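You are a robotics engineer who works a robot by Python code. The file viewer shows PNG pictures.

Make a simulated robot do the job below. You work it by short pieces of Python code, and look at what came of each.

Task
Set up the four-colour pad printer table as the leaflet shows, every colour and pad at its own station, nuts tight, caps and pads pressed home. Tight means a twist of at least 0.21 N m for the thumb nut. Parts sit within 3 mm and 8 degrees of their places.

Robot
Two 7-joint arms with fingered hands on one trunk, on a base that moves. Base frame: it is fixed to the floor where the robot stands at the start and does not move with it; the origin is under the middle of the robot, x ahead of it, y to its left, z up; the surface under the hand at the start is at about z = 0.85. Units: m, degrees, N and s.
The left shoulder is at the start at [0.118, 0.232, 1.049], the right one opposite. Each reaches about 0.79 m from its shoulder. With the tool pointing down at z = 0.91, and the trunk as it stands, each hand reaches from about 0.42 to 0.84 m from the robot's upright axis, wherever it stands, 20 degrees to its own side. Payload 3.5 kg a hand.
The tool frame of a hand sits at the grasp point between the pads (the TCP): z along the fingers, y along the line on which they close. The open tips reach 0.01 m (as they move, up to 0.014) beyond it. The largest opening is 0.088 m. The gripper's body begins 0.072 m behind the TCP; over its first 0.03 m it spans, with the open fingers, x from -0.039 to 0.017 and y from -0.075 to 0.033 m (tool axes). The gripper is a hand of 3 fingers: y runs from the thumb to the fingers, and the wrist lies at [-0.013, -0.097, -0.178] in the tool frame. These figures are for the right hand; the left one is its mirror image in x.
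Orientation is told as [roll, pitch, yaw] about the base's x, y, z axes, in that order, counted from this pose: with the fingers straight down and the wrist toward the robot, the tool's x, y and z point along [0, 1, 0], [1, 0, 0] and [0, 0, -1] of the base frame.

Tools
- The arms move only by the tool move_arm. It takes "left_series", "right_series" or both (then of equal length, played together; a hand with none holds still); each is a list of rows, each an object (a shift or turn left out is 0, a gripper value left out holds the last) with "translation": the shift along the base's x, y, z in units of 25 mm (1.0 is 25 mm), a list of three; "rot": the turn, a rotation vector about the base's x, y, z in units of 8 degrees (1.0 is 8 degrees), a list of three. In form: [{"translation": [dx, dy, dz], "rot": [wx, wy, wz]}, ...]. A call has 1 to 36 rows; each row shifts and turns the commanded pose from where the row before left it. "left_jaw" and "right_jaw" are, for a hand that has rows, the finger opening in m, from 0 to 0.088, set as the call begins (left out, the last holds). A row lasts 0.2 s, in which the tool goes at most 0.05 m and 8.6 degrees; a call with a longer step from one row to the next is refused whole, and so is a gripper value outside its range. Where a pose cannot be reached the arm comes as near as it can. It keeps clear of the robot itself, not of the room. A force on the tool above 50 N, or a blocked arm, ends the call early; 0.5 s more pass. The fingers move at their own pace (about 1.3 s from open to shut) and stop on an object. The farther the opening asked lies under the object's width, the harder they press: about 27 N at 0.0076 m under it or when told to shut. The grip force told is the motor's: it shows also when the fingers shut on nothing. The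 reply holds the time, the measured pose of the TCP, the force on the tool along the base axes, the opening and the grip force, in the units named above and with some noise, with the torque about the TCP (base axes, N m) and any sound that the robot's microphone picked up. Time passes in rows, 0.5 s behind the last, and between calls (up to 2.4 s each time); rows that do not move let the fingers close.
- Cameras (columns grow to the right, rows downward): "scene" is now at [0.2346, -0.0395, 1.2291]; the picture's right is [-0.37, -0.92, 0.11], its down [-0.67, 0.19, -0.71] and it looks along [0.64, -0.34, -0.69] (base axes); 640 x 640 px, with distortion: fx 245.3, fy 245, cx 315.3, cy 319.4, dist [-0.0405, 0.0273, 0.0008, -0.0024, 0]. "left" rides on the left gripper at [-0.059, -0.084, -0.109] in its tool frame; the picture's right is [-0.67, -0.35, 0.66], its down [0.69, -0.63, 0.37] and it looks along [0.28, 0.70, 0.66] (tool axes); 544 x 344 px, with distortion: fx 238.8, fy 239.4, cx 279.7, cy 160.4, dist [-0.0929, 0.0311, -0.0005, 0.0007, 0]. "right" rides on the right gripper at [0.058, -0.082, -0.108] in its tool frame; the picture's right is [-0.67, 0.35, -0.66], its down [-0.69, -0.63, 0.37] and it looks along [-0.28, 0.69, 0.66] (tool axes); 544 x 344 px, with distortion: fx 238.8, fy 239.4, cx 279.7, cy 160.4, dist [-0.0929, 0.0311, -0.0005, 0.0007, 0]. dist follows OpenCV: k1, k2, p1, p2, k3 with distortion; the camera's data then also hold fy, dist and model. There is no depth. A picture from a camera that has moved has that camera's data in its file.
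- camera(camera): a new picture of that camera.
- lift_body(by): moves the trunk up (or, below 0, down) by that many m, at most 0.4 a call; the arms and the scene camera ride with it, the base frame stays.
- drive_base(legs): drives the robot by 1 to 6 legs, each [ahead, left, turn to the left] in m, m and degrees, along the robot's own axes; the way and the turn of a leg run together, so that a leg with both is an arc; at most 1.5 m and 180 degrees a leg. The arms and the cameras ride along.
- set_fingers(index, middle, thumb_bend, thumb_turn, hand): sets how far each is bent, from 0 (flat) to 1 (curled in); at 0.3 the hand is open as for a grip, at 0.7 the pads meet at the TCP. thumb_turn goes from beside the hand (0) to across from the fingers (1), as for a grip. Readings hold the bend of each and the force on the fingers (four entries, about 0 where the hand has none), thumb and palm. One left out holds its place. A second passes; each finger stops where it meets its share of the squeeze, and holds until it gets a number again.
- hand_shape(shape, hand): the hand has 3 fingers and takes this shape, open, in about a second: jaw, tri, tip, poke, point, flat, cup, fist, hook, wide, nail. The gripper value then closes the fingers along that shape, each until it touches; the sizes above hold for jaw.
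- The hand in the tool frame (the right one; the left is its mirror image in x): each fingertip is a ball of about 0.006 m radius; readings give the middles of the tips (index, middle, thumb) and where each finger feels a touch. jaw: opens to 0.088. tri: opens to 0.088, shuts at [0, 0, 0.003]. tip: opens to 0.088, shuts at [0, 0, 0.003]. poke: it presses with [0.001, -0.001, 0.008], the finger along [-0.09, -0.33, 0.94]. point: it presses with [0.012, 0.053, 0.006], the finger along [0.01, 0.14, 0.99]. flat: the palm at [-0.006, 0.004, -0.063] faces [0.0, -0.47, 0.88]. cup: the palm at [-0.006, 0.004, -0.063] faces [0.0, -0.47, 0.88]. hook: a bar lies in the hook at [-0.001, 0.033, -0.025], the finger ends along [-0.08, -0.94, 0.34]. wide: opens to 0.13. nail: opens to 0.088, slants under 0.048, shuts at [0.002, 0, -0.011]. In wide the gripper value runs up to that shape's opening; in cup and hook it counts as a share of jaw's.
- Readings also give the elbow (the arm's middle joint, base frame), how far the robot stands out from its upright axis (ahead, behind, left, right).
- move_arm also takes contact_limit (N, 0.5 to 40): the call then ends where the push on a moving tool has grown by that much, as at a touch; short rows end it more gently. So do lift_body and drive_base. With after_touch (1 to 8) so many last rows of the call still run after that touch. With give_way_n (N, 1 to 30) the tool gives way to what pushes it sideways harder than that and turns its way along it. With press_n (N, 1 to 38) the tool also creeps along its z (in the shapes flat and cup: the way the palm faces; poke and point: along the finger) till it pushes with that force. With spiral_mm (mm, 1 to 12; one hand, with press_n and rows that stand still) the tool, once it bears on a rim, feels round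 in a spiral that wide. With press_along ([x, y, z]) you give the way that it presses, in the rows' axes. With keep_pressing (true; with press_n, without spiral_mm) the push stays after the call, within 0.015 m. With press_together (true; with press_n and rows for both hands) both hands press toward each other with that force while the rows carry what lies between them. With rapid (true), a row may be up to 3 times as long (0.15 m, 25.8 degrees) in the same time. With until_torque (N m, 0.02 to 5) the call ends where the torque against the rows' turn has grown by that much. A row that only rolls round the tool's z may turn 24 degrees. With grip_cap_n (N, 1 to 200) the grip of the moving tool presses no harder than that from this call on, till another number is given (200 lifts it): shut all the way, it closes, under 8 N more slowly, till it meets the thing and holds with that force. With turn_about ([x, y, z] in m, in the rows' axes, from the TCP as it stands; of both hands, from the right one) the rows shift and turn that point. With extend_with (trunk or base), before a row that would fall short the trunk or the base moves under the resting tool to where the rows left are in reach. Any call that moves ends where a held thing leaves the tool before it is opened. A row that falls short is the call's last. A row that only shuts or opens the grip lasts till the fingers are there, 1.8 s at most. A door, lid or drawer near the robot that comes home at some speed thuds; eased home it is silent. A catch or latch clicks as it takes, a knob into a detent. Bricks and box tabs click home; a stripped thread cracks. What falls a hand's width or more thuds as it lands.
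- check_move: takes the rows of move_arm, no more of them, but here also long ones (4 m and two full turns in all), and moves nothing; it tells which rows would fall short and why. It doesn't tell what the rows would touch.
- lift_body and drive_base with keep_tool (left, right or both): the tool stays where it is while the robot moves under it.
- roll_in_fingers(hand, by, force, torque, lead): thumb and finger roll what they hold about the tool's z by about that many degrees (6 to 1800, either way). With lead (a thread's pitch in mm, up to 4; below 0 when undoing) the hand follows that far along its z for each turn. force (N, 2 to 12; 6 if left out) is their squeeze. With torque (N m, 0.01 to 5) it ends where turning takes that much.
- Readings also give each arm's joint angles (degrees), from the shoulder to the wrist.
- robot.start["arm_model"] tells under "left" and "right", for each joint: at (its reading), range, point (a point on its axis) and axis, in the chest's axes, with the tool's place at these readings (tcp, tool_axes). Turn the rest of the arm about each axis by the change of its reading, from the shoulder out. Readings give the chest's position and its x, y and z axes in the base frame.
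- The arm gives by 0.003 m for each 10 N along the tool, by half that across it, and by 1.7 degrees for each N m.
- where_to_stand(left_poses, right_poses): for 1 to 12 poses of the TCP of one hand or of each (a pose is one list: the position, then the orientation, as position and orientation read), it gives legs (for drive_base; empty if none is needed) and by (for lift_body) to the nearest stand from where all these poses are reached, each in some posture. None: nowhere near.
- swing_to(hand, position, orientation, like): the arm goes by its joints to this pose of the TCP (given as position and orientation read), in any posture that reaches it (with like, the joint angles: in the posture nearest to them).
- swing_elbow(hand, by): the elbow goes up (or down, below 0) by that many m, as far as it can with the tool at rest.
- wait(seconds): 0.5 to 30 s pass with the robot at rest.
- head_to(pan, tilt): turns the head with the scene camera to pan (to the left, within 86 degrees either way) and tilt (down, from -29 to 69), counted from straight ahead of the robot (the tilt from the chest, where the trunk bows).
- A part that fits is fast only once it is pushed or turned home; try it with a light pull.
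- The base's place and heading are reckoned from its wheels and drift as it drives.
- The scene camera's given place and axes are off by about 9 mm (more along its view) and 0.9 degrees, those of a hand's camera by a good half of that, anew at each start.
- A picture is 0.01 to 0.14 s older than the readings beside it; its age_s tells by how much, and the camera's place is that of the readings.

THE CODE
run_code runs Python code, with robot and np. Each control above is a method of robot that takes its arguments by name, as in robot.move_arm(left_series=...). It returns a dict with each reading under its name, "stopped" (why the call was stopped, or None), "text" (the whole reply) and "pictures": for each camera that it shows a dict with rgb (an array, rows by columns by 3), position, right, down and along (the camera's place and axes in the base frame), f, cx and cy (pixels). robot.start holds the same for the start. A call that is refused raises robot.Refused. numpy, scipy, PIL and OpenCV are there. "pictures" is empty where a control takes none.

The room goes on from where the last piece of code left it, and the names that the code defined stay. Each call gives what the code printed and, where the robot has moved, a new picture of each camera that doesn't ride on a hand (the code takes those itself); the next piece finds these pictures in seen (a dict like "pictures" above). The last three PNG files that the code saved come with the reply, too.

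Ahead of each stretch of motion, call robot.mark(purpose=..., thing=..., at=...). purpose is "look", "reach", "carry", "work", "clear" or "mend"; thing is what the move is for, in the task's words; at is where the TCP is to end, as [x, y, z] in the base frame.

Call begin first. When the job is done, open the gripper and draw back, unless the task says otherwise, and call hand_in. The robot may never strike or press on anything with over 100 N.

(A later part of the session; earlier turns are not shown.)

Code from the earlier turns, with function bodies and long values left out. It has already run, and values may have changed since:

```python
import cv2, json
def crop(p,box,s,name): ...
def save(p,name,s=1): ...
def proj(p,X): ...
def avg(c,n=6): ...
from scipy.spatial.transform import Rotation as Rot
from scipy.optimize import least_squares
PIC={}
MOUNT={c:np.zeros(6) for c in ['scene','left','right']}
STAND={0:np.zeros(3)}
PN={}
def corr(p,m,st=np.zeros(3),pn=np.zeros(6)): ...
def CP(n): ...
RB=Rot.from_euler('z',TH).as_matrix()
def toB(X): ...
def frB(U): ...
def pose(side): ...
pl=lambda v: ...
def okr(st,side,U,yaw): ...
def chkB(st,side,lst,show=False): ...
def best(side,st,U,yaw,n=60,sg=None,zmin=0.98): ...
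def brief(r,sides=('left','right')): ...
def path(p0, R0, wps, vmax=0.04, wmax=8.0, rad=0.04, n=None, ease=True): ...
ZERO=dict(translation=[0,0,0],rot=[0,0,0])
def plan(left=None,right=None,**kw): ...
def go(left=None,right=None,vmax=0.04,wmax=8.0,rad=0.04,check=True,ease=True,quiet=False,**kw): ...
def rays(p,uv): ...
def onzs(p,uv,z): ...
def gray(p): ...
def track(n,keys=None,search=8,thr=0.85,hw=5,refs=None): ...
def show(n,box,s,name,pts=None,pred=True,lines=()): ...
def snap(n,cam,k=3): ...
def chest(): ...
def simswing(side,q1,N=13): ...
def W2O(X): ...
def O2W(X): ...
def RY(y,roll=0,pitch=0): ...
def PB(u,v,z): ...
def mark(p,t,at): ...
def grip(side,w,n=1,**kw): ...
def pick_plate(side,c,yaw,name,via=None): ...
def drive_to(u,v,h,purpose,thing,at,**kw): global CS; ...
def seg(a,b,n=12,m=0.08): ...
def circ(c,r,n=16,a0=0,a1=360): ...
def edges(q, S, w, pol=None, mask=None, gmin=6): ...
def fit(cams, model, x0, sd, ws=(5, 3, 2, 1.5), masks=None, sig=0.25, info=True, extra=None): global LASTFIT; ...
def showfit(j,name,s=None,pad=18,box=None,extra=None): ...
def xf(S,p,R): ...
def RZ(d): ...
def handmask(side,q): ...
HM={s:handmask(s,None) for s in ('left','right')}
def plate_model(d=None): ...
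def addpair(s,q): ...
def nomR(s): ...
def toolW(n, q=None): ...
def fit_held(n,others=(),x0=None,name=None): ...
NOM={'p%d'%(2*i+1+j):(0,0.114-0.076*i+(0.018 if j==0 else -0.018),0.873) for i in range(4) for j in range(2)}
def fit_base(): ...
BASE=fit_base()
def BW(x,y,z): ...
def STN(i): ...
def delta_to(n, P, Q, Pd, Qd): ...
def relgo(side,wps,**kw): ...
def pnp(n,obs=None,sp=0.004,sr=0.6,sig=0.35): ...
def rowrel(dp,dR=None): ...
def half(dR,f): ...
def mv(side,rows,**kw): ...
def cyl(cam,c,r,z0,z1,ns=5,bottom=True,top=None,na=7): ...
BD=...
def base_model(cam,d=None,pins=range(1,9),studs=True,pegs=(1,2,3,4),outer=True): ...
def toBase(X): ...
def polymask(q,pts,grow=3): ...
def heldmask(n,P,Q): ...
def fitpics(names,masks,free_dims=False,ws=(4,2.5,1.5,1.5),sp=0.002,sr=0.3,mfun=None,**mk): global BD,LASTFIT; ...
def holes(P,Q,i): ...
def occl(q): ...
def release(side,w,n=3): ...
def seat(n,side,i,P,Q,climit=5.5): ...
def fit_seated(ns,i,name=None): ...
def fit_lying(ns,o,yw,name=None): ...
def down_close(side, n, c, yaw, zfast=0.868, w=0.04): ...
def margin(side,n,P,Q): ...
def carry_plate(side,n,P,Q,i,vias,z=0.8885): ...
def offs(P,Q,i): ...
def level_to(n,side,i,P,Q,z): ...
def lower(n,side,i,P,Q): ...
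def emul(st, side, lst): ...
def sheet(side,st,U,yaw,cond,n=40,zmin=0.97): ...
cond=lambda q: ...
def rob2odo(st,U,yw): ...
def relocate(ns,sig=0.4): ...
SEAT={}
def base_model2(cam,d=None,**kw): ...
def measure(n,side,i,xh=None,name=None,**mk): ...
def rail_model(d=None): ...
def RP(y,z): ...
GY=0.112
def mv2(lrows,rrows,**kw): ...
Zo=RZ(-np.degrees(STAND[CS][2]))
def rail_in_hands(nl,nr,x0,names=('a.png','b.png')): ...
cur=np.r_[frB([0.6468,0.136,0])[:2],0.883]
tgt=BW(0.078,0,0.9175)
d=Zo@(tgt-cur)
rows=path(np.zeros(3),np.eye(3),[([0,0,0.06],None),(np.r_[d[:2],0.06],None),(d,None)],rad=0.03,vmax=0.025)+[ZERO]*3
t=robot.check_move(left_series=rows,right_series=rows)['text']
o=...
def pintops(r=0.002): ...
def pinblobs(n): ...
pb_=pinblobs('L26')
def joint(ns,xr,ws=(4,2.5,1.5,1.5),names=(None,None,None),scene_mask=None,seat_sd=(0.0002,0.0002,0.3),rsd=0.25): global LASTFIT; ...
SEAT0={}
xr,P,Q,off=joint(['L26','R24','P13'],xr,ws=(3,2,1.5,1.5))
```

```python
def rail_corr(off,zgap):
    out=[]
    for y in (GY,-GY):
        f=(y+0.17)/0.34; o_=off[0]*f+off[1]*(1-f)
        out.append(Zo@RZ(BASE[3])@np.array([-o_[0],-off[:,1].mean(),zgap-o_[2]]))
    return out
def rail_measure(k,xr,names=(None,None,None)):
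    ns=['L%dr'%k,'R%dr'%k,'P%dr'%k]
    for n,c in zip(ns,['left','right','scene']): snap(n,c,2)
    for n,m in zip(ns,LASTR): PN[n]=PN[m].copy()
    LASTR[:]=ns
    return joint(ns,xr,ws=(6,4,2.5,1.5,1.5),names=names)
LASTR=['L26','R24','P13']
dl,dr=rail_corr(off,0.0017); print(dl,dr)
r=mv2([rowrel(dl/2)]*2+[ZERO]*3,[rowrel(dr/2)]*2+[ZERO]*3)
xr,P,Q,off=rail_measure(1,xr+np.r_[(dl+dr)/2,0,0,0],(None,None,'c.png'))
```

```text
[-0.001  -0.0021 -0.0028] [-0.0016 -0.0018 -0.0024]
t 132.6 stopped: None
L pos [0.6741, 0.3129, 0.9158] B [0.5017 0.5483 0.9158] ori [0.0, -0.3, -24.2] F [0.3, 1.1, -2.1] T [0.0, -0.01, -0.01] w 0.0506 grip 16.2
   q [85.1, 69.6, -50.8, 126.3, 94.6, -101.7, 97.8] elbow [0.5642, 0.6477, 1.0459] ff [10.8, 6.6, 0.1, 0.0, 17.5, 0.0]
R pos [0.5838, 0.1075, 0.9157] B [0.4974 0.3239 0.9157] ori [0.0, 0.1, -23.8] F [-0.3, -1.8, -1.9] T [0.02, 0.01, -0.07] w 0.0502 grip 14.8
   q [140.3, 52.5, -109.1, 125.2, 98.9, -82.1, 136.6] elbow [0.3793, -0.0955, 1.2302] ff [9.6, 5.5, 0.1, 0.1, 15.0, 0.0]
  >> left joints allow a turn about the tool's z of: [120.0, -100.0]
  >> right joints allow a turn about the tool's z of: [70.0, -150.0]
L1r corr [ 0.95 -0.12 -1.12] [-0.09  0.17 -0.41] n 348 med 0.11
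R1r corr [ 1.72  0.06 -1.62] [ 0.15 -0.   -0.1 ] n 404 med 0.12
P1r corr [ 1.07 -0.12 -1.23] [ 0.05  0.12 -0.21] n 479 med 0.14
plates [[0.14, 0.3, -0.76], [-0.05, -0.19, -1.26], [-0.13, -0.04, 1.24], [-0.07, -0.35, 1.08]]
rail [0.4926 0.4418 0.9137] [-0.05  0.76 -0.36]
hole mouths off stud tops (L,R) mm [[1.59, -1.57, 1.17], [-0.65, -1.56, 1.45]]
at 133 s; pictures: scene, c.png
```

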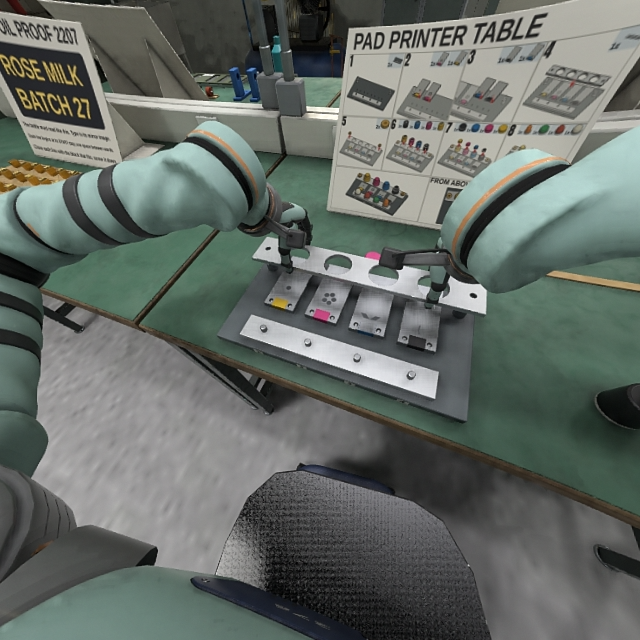

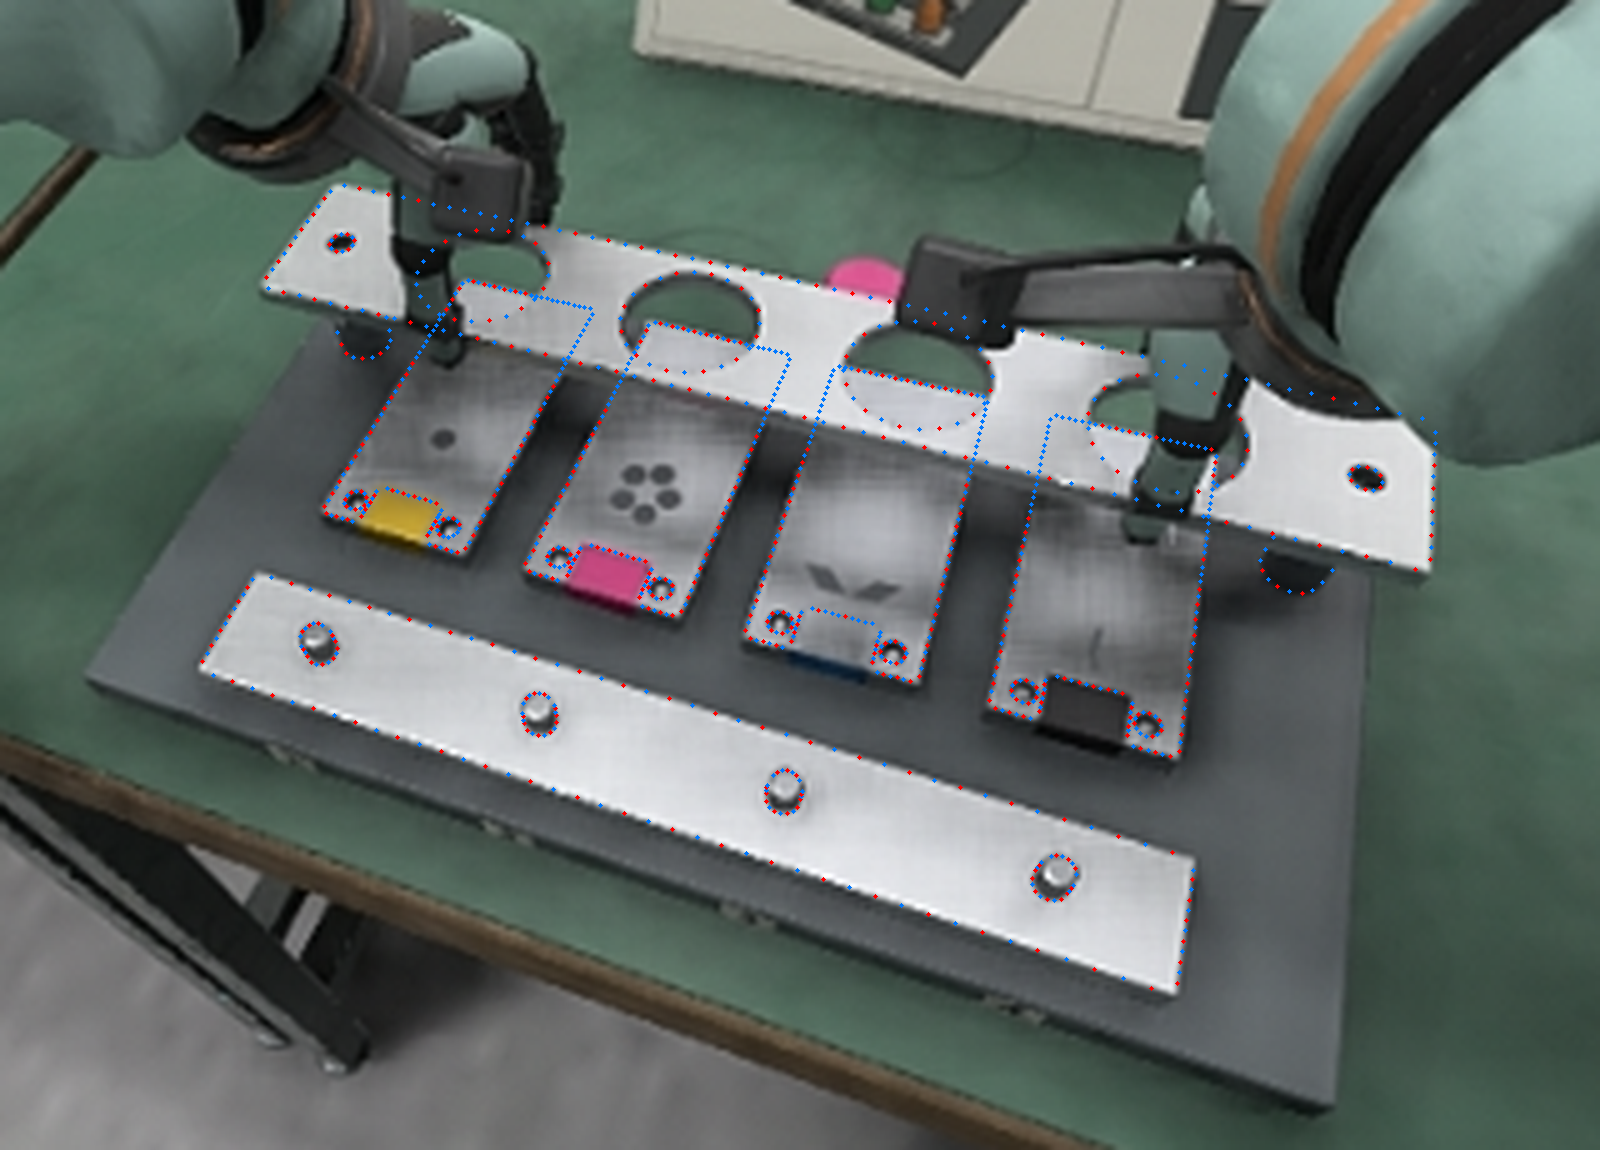

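```python
dl,dr=rail_corr(off,0.0010); print(dl,dr)
r=mv2([rowrel(dl*0.45)]*2+[ZERO]*3,[rowrel(dr*0.45)]*2+[ZERO]*3)
xr,P,Q,off=rail_measure(2,xr+np.r_[(dl+dr)/2,0,0,0])
```

```text
[-0.0005  0.0019 -0.0002] [ 0.0009  0.0013 -0.0004]
t 133.7 stopped: None
L pos [0.6733, 0.3138, 0.9161] B [0.5006 0.5488 0.9161] ori [0.0, -0.2, -24.2] F [1.3, 0.8, -1.8] T [0.02, 0.03, 0.01] w 0.0517 grip 19.6
   q [85.0, 69.8, -50.8, 126.6, 94.5, -101.6, 97.9] elbow [0.5649, 0.647, 1.0448] ff [11.4, 6.9, 0.0, 0.0, 18.1, 0.0]
R pos [0.584, 0.1075, 0.9158] B [0.4976 0.324  0.9158] ori [0.0, 0.1, -23.8] F [-1.4, -2.5, -1.3] T [0.01, 0.01, 0.0] w 0.0502 grip 14.5
   q [140.2, 52.3, -109.1, 125.0, 98.9, -82.1, 136.5] elbow [0.3826, -0.0943, 1.2293] ff [9.3, 5.5, 0.0, 0.0, 15.0, 0.0]
  >> left joints allow a turn about the tool's z of: [120.0, -100.0]
  >> right joints allow a turn about the tool's z of: [70.0, -150.0]
L2r corr [ 1.49 -0.6  -1.26] [-0.14  0.16 -0.28] n 350 med 0.11
R2r corr [ 0.62  0.24 -1.18] [ 0.19 -0.07 -0.06] n 400 med 0.14
P2r corr [ 1.28 -0.15 -1.14] [ 0.04  0.16 -0.19] n 477 med 0.12
plates [[-0.11, 0.32, -0.68], [-0.21, -0.17, -1.18], [-0.24, 0.01, 1.29], [-0.08, -0.33, 1.14]]
rail [0.4923 0.4429 0.9134] [-0.16  0.77 -0.01]
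hole mouths off stud tops (L,R) mm [[0.25, -0.46, 0.51], [0.09, -0.46, 1.46]]
at 134 s; pictures: scene
```

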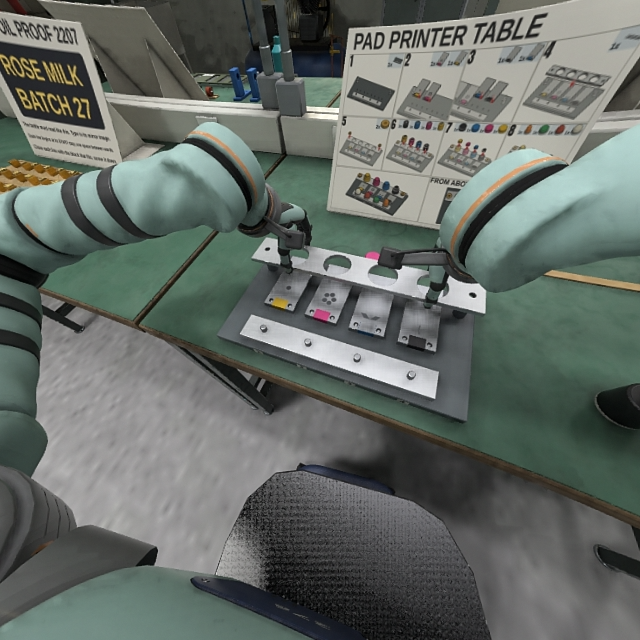

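```python
c=Zo@RZ(BASE[3])@np.array([-0.0001,0.00035,0])
rows=[rowrel(c+[0,0,-0.0005])]+[rowrel([0,0,-0.001])]*3+[rowrel([0,0,-0.0015])]*4
r=mv2(rows,[rowrel(c+[0,0,-0.0012])]+rows[1:],contact_limit=4.0)
xr[2]=(r['left_position'][2]+r['right_position'][2])/2-0.0024
xr,P,Q,off=rail_measure(3,xr,('a.png','b.png','c.png'))
```

```text
t 135.7 stopped: None
L pos [0.6729, 0.3147, 0.906] B [0.4999 0.5495 0.906 ] ori [0.0, -0.2, -24.2] F [0.1, 0.6, -1.4] T [-0.02, -0.01, 0.01] w 0.0517 grip 19.3
   q [83.5, 69.6, -51.1, 127.0, 92.5, -100.8, 97.9] elbow [0.562, 0.6486, 1.0446] ff [11.6, 6.9, 0.0, 0.1, 18.0, 0.0]
R pos [0.5848, 0.1076, 0.9047] B [0.4983 0.3244 0.9047] ori [0.0, 0.1, -23.6] F [-1.3, -0.2, -1.8] T [-0.03, 0.0, 0.07] w 0.0507 grip 16.7
   q [139.0, 51.6, -109.6, 125.3, 97.0, -81.8, 137.8] elbow [0.3862, -0.0951, 1.2219] ff [10.7, 6.6, 0.0, 0.0, 17.6, 0.0]
  >> left joints allow a turn about the tool's z of: [120.0, -50.0]
  >> right joints allow a turn about the tool's z of: [70.0, -150.0]
L3r corr [ 0.9  -1.46 -2.12] [-0.12  0.15 -0.27] n 314 med 0.11
R3r corr [ 0.76  0.24 -1.64] [ 0.11  0.01 -0.14] n 382 med 0.12
P3r corr [ 1.66 -0.1  -0.83] [ 0.03  0.21 -0.22] n 460 med 0.15
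plates [[0.12, 0.34, -0.7], [-0.05, -0.17, -1.19], [-0.12, 0.0, 1.3], [0.0, -0.43, 1.1]]
rail [0.4922 0.4428 0.9037] [-0.06  0.76  0.01]
hole mouths off stud tops (L,R) mm [[0.08, -0.51, -8.92], [0.02, -0.51, -8.53]]
at 136 s; pictures: scene, a.png, b.png, c.png
```

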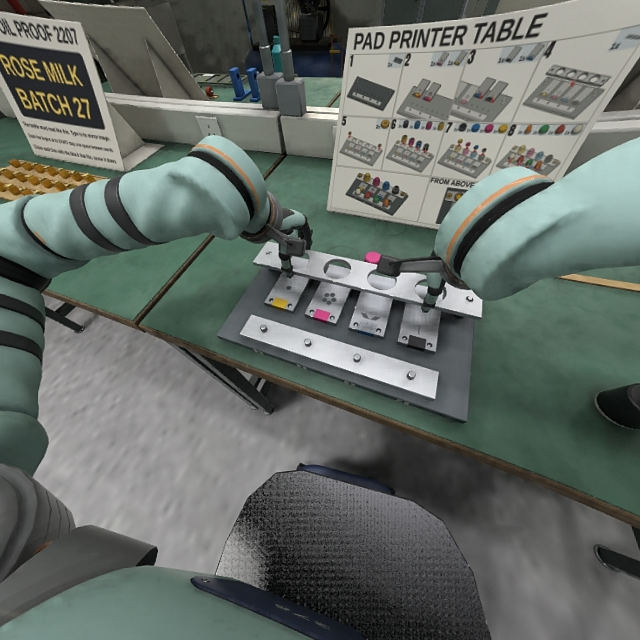

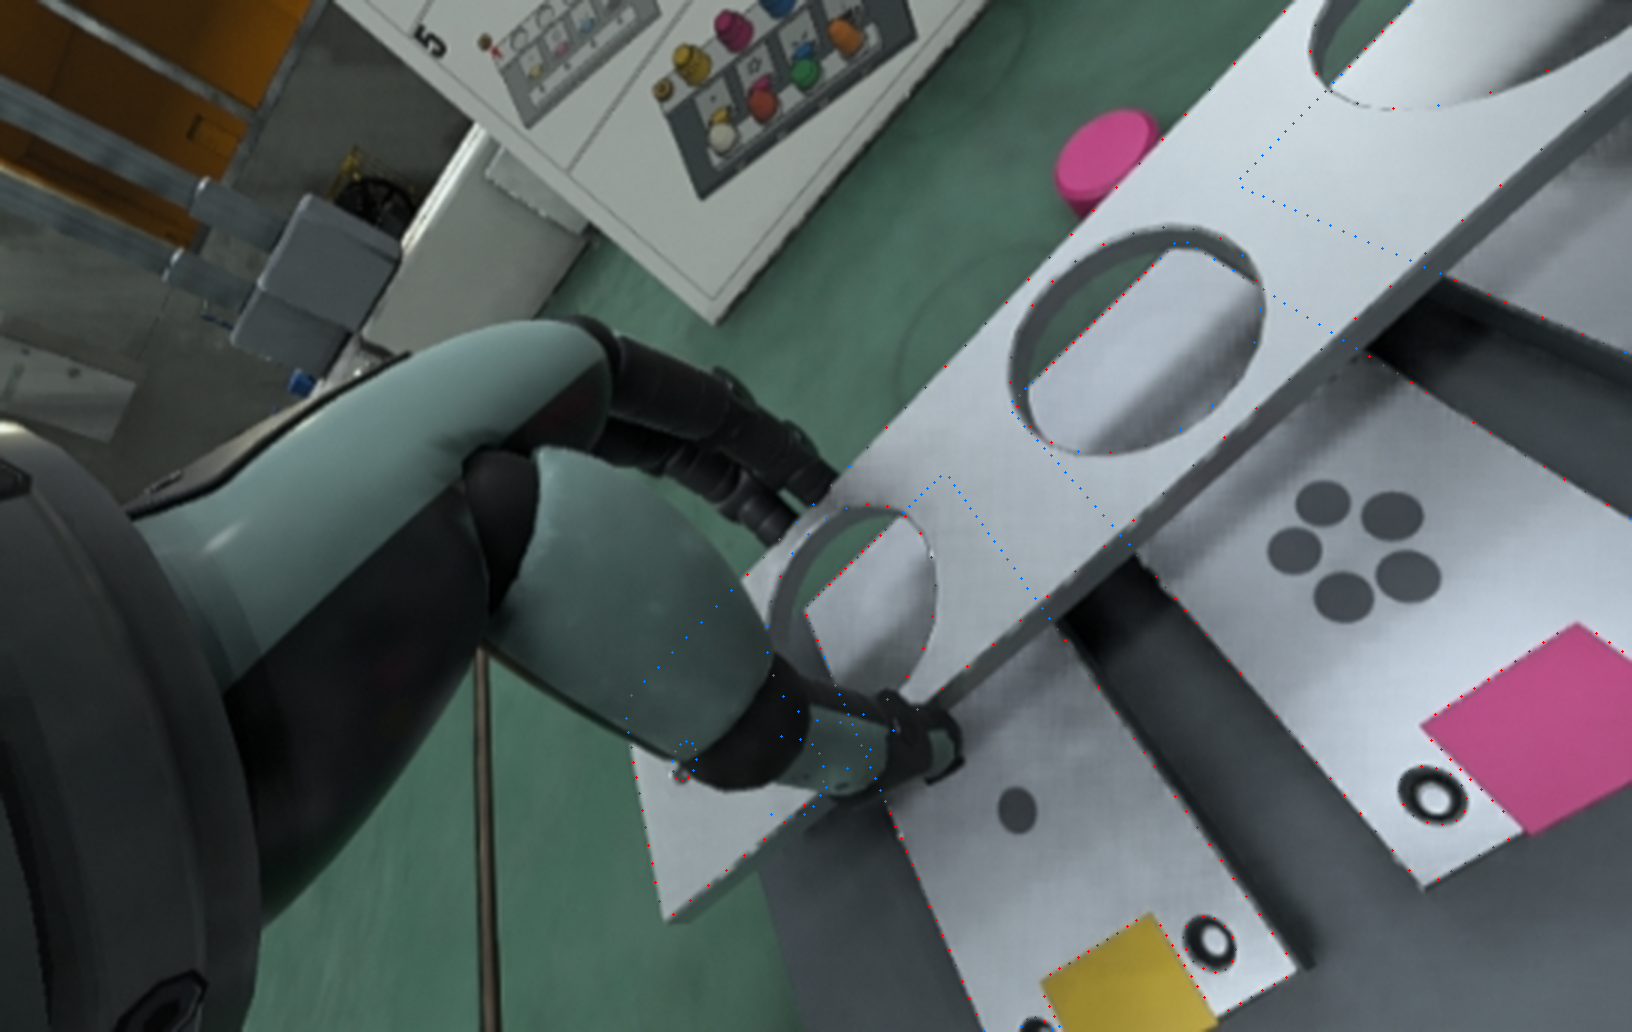

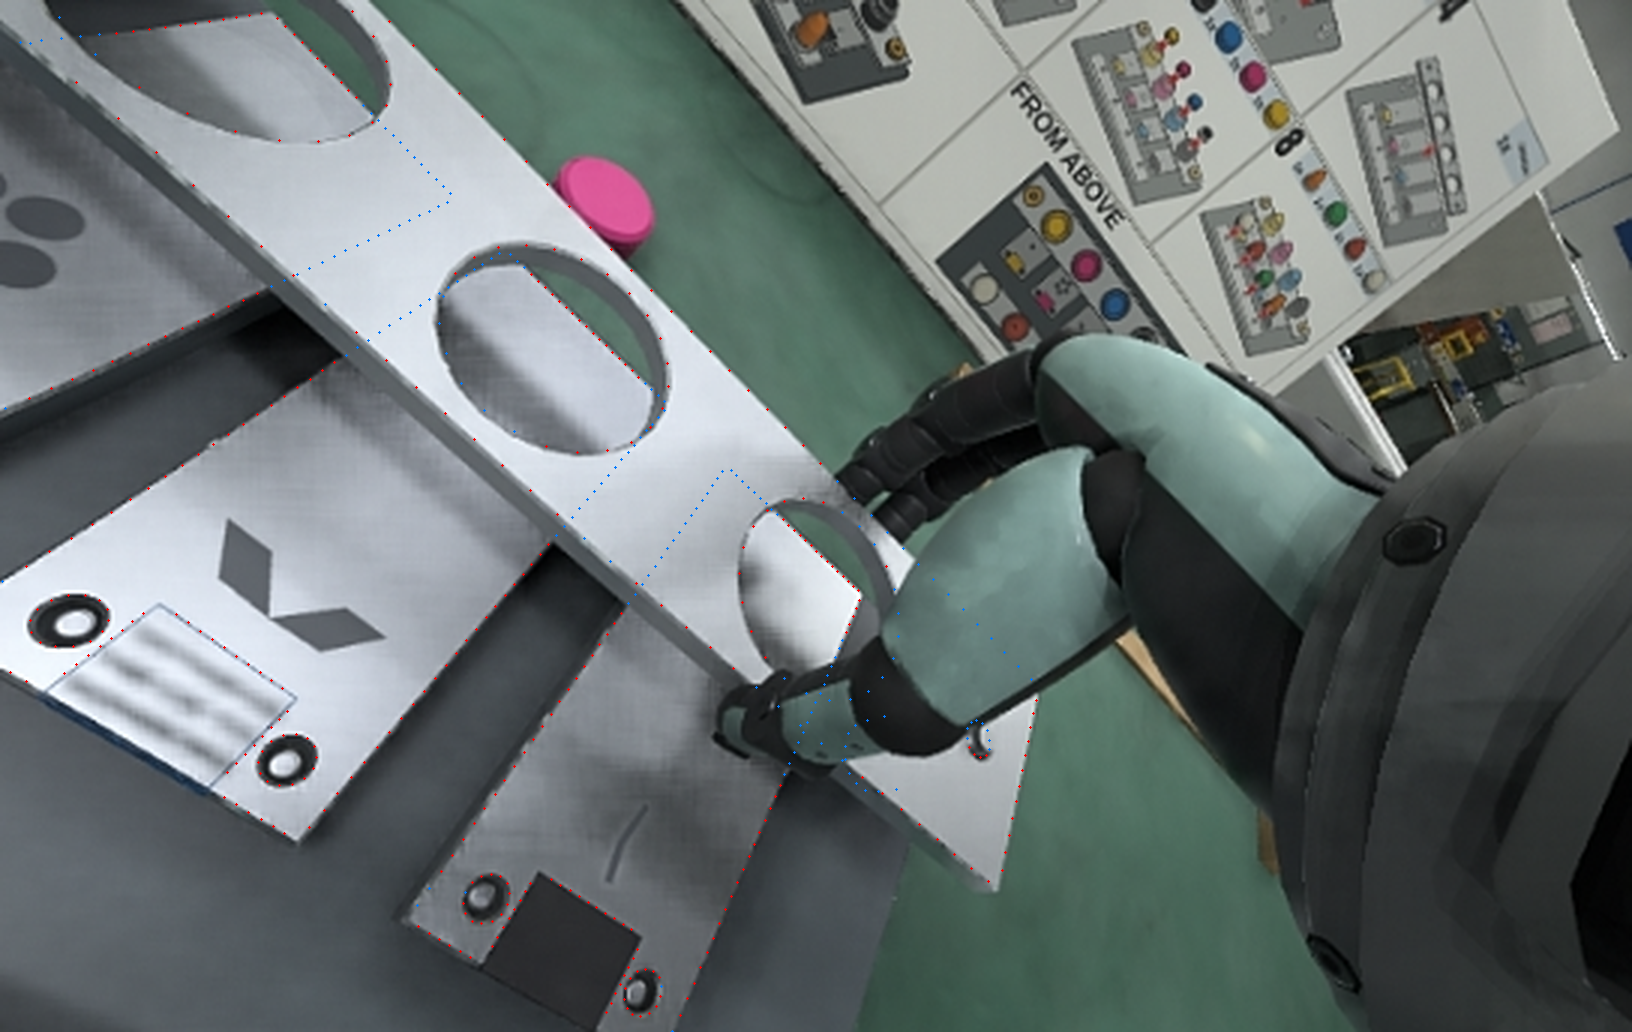

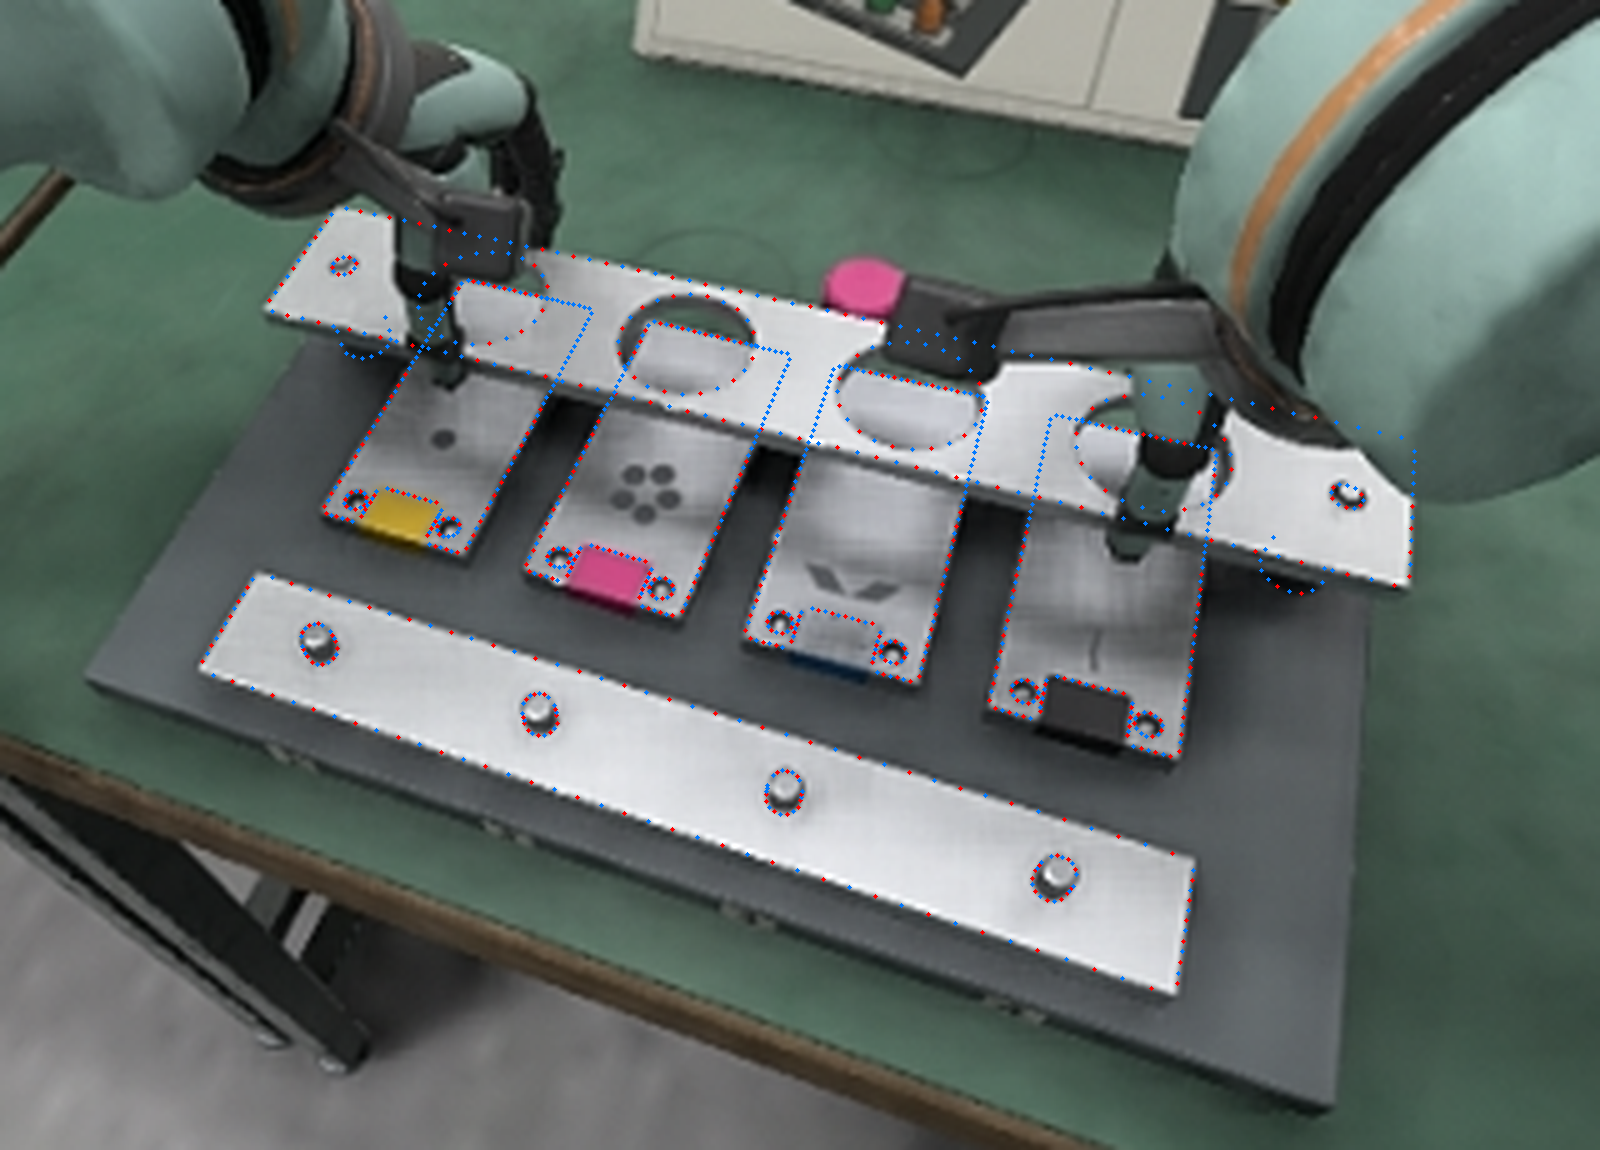

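```python
print(ZERO, Zo)
p=avg('scene',2); save(p,'s.png',1.6)
```

```text
{'translation': [0, 0, 0], 'rot': [0, 0, 0]} [[ 0.9999  0.0157  0.    ]
 [-0.0157  0.9999 -0.    ]
 [-0.      0.      1.    ]]
at 136 s; pictures: s.png
```

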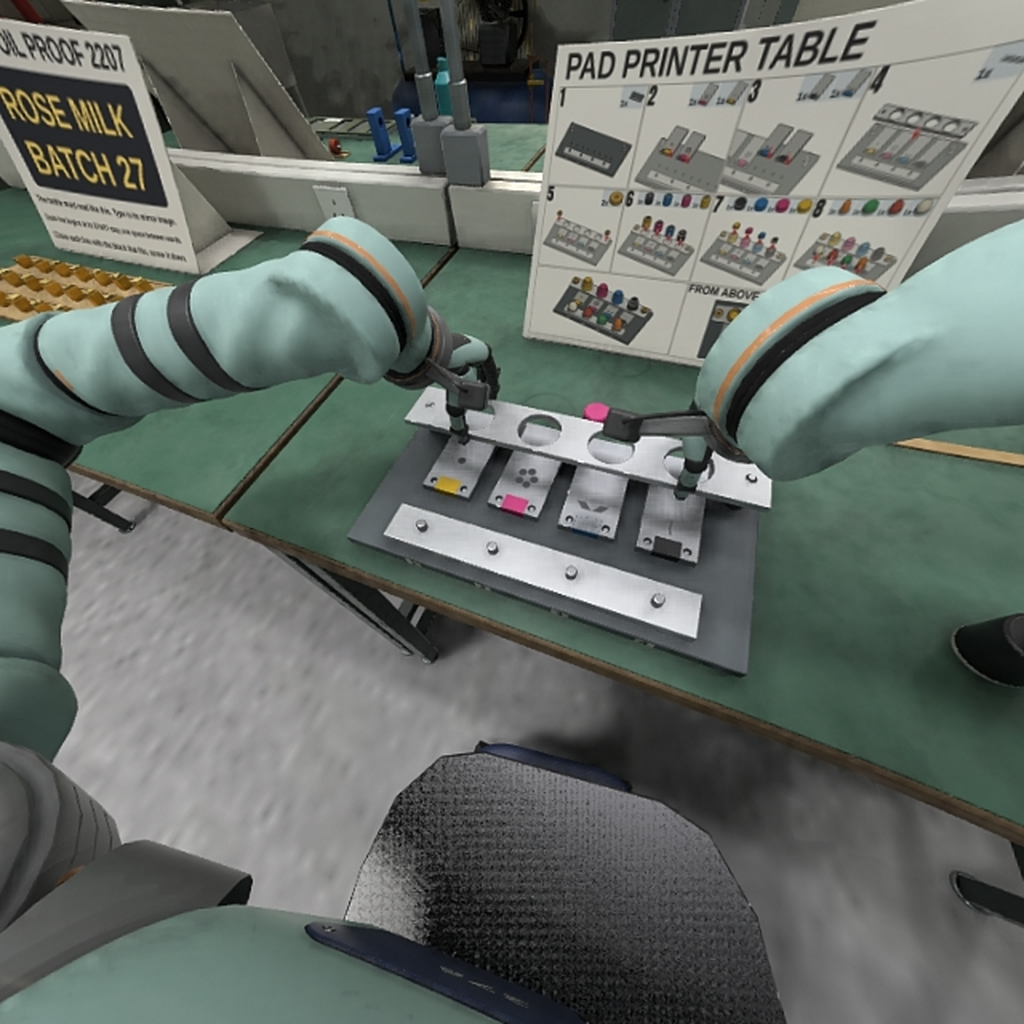

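```python
pl,_=pose('left'); pr,_=pose('right')
mark('carry','rail',pr+[0,0,-0.0155])
dv=Zo@(frB((0,0.0003,0))-frB((0,0,0)))
rows=[rowrel(dv+[0,0,-0.002])]+[rowrel([0,0,-0.003])]*3+[rowrel([0,0,-0.002])]*2+[rowrel([0,0,-0.001])]*2
r=mv2(rows,rows,contact_limit=4)
```

```text
t 137.8 stopped: stopped in row 8 (right hand): the force on the tool changed by as much as was asked; the commanded pose now lies on the row's line, as far along as the tool got
L pos [0.6728, 0.3141, 0.8923] B [0.5    0.5489 0.8923] ori [0.0, -0.2, -24.2] F [0.6, 1.1, 0.4] T [-0.04, 0.02, 0.02] w 0.0517 grip 18.6
   q [81.7, 69.0, -51.6, 127.1, 89.9, -99.7, 97.6] elbow [0.563, 0.6517, 1.0334] ff [11.6, 7.2, 0.0, 0.0, 18.6, 0.0]
R pos [0.5832, 0.1078, 0.8915] B [0.4968 0.324  0.8915] ori [0.0, 0.2, -23.8] F [0.2, -0.1, 0.8] T [0.01, -0.01, 0.05] w 0.051 grip 15.3
   q [137.5, 50.6, -110.2, 125.5, 94.7, -81.6, 139.6] elbow [0.3941, -0.0928, 1.2184] ff [9.2, 6.0, 0.1, 0.1, 15.5, 0.0]
  >> left joints allow a turn about the tool's z of: [120.0, -50.0]
  >> right joints allow a turn about the tool's z of: [70.0, -150.0]
  >> stopped in row 8 (right hand): the force on the tool changed by as much as was asked; the commanded pose now lies on the row's line, as far along as the tool got
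at 138 s; pictures: scene
```

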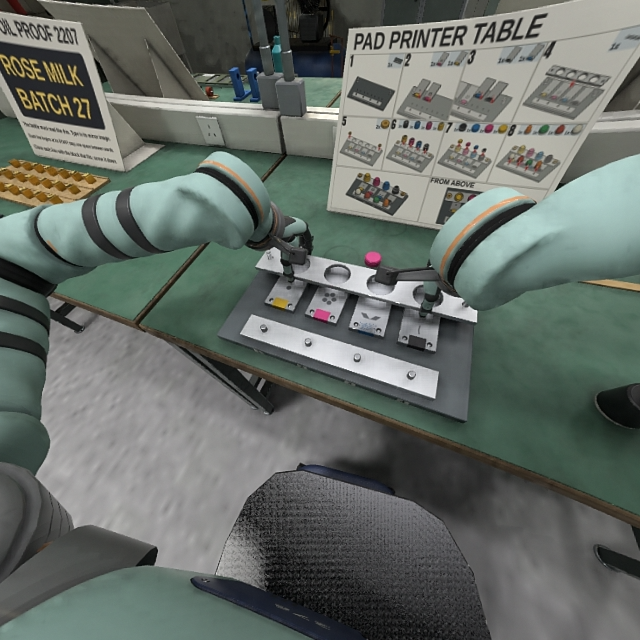

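```python
xr=np.array(xr); xr[2]=0.8895
res=rail_measure(4,xr,names=('a.png','b.png','c.png')); print(res)
```

```text
L4r corr [ 1.38 -0.23 -2.86] [-0.04  0.31 -0.37] n 250 med 0.12
R4r corr [ 0.6   0.15 -1.05] [ 0.19  0.03 -0.05] n 307 med 0.17
P4r corr [ 0.98  0.56 -1.  ] [-0.04  0.12 -0.25] n 407 med 0.16
plates [[0.25, 0.45, -0.78], [0.01, -0.12, -1.25], [-0.19, -0.04, 1.28], [-0.07, -0.42, 1.04]]
rail [0.4924 0.4433 0.8902] [-0.06  0.56 -0.29]
hole mouths off stud tops (L,R) mm [[1.2, -0.07, -22.36], [-0.6, -0.06, -22.01]]
(array([ 0.6251,  0.2196,  0.8902, -0.0586,  0.556 , -0.2858]), array([0.6251, 0.2196, 0.8902]), array([[ 0.921 ,  0.3895,  0.0093],
       [-0.3895,  0.921 , -0.0028],
       [-0.0097, -0.001 ,  1.    ]]), array([[ 0.0012, -0.0001, -0.0224],
       [-0.0006, -0.0001, -0.022 ]]))
at 138 s; pictures: a.png, b.png, c.png
```

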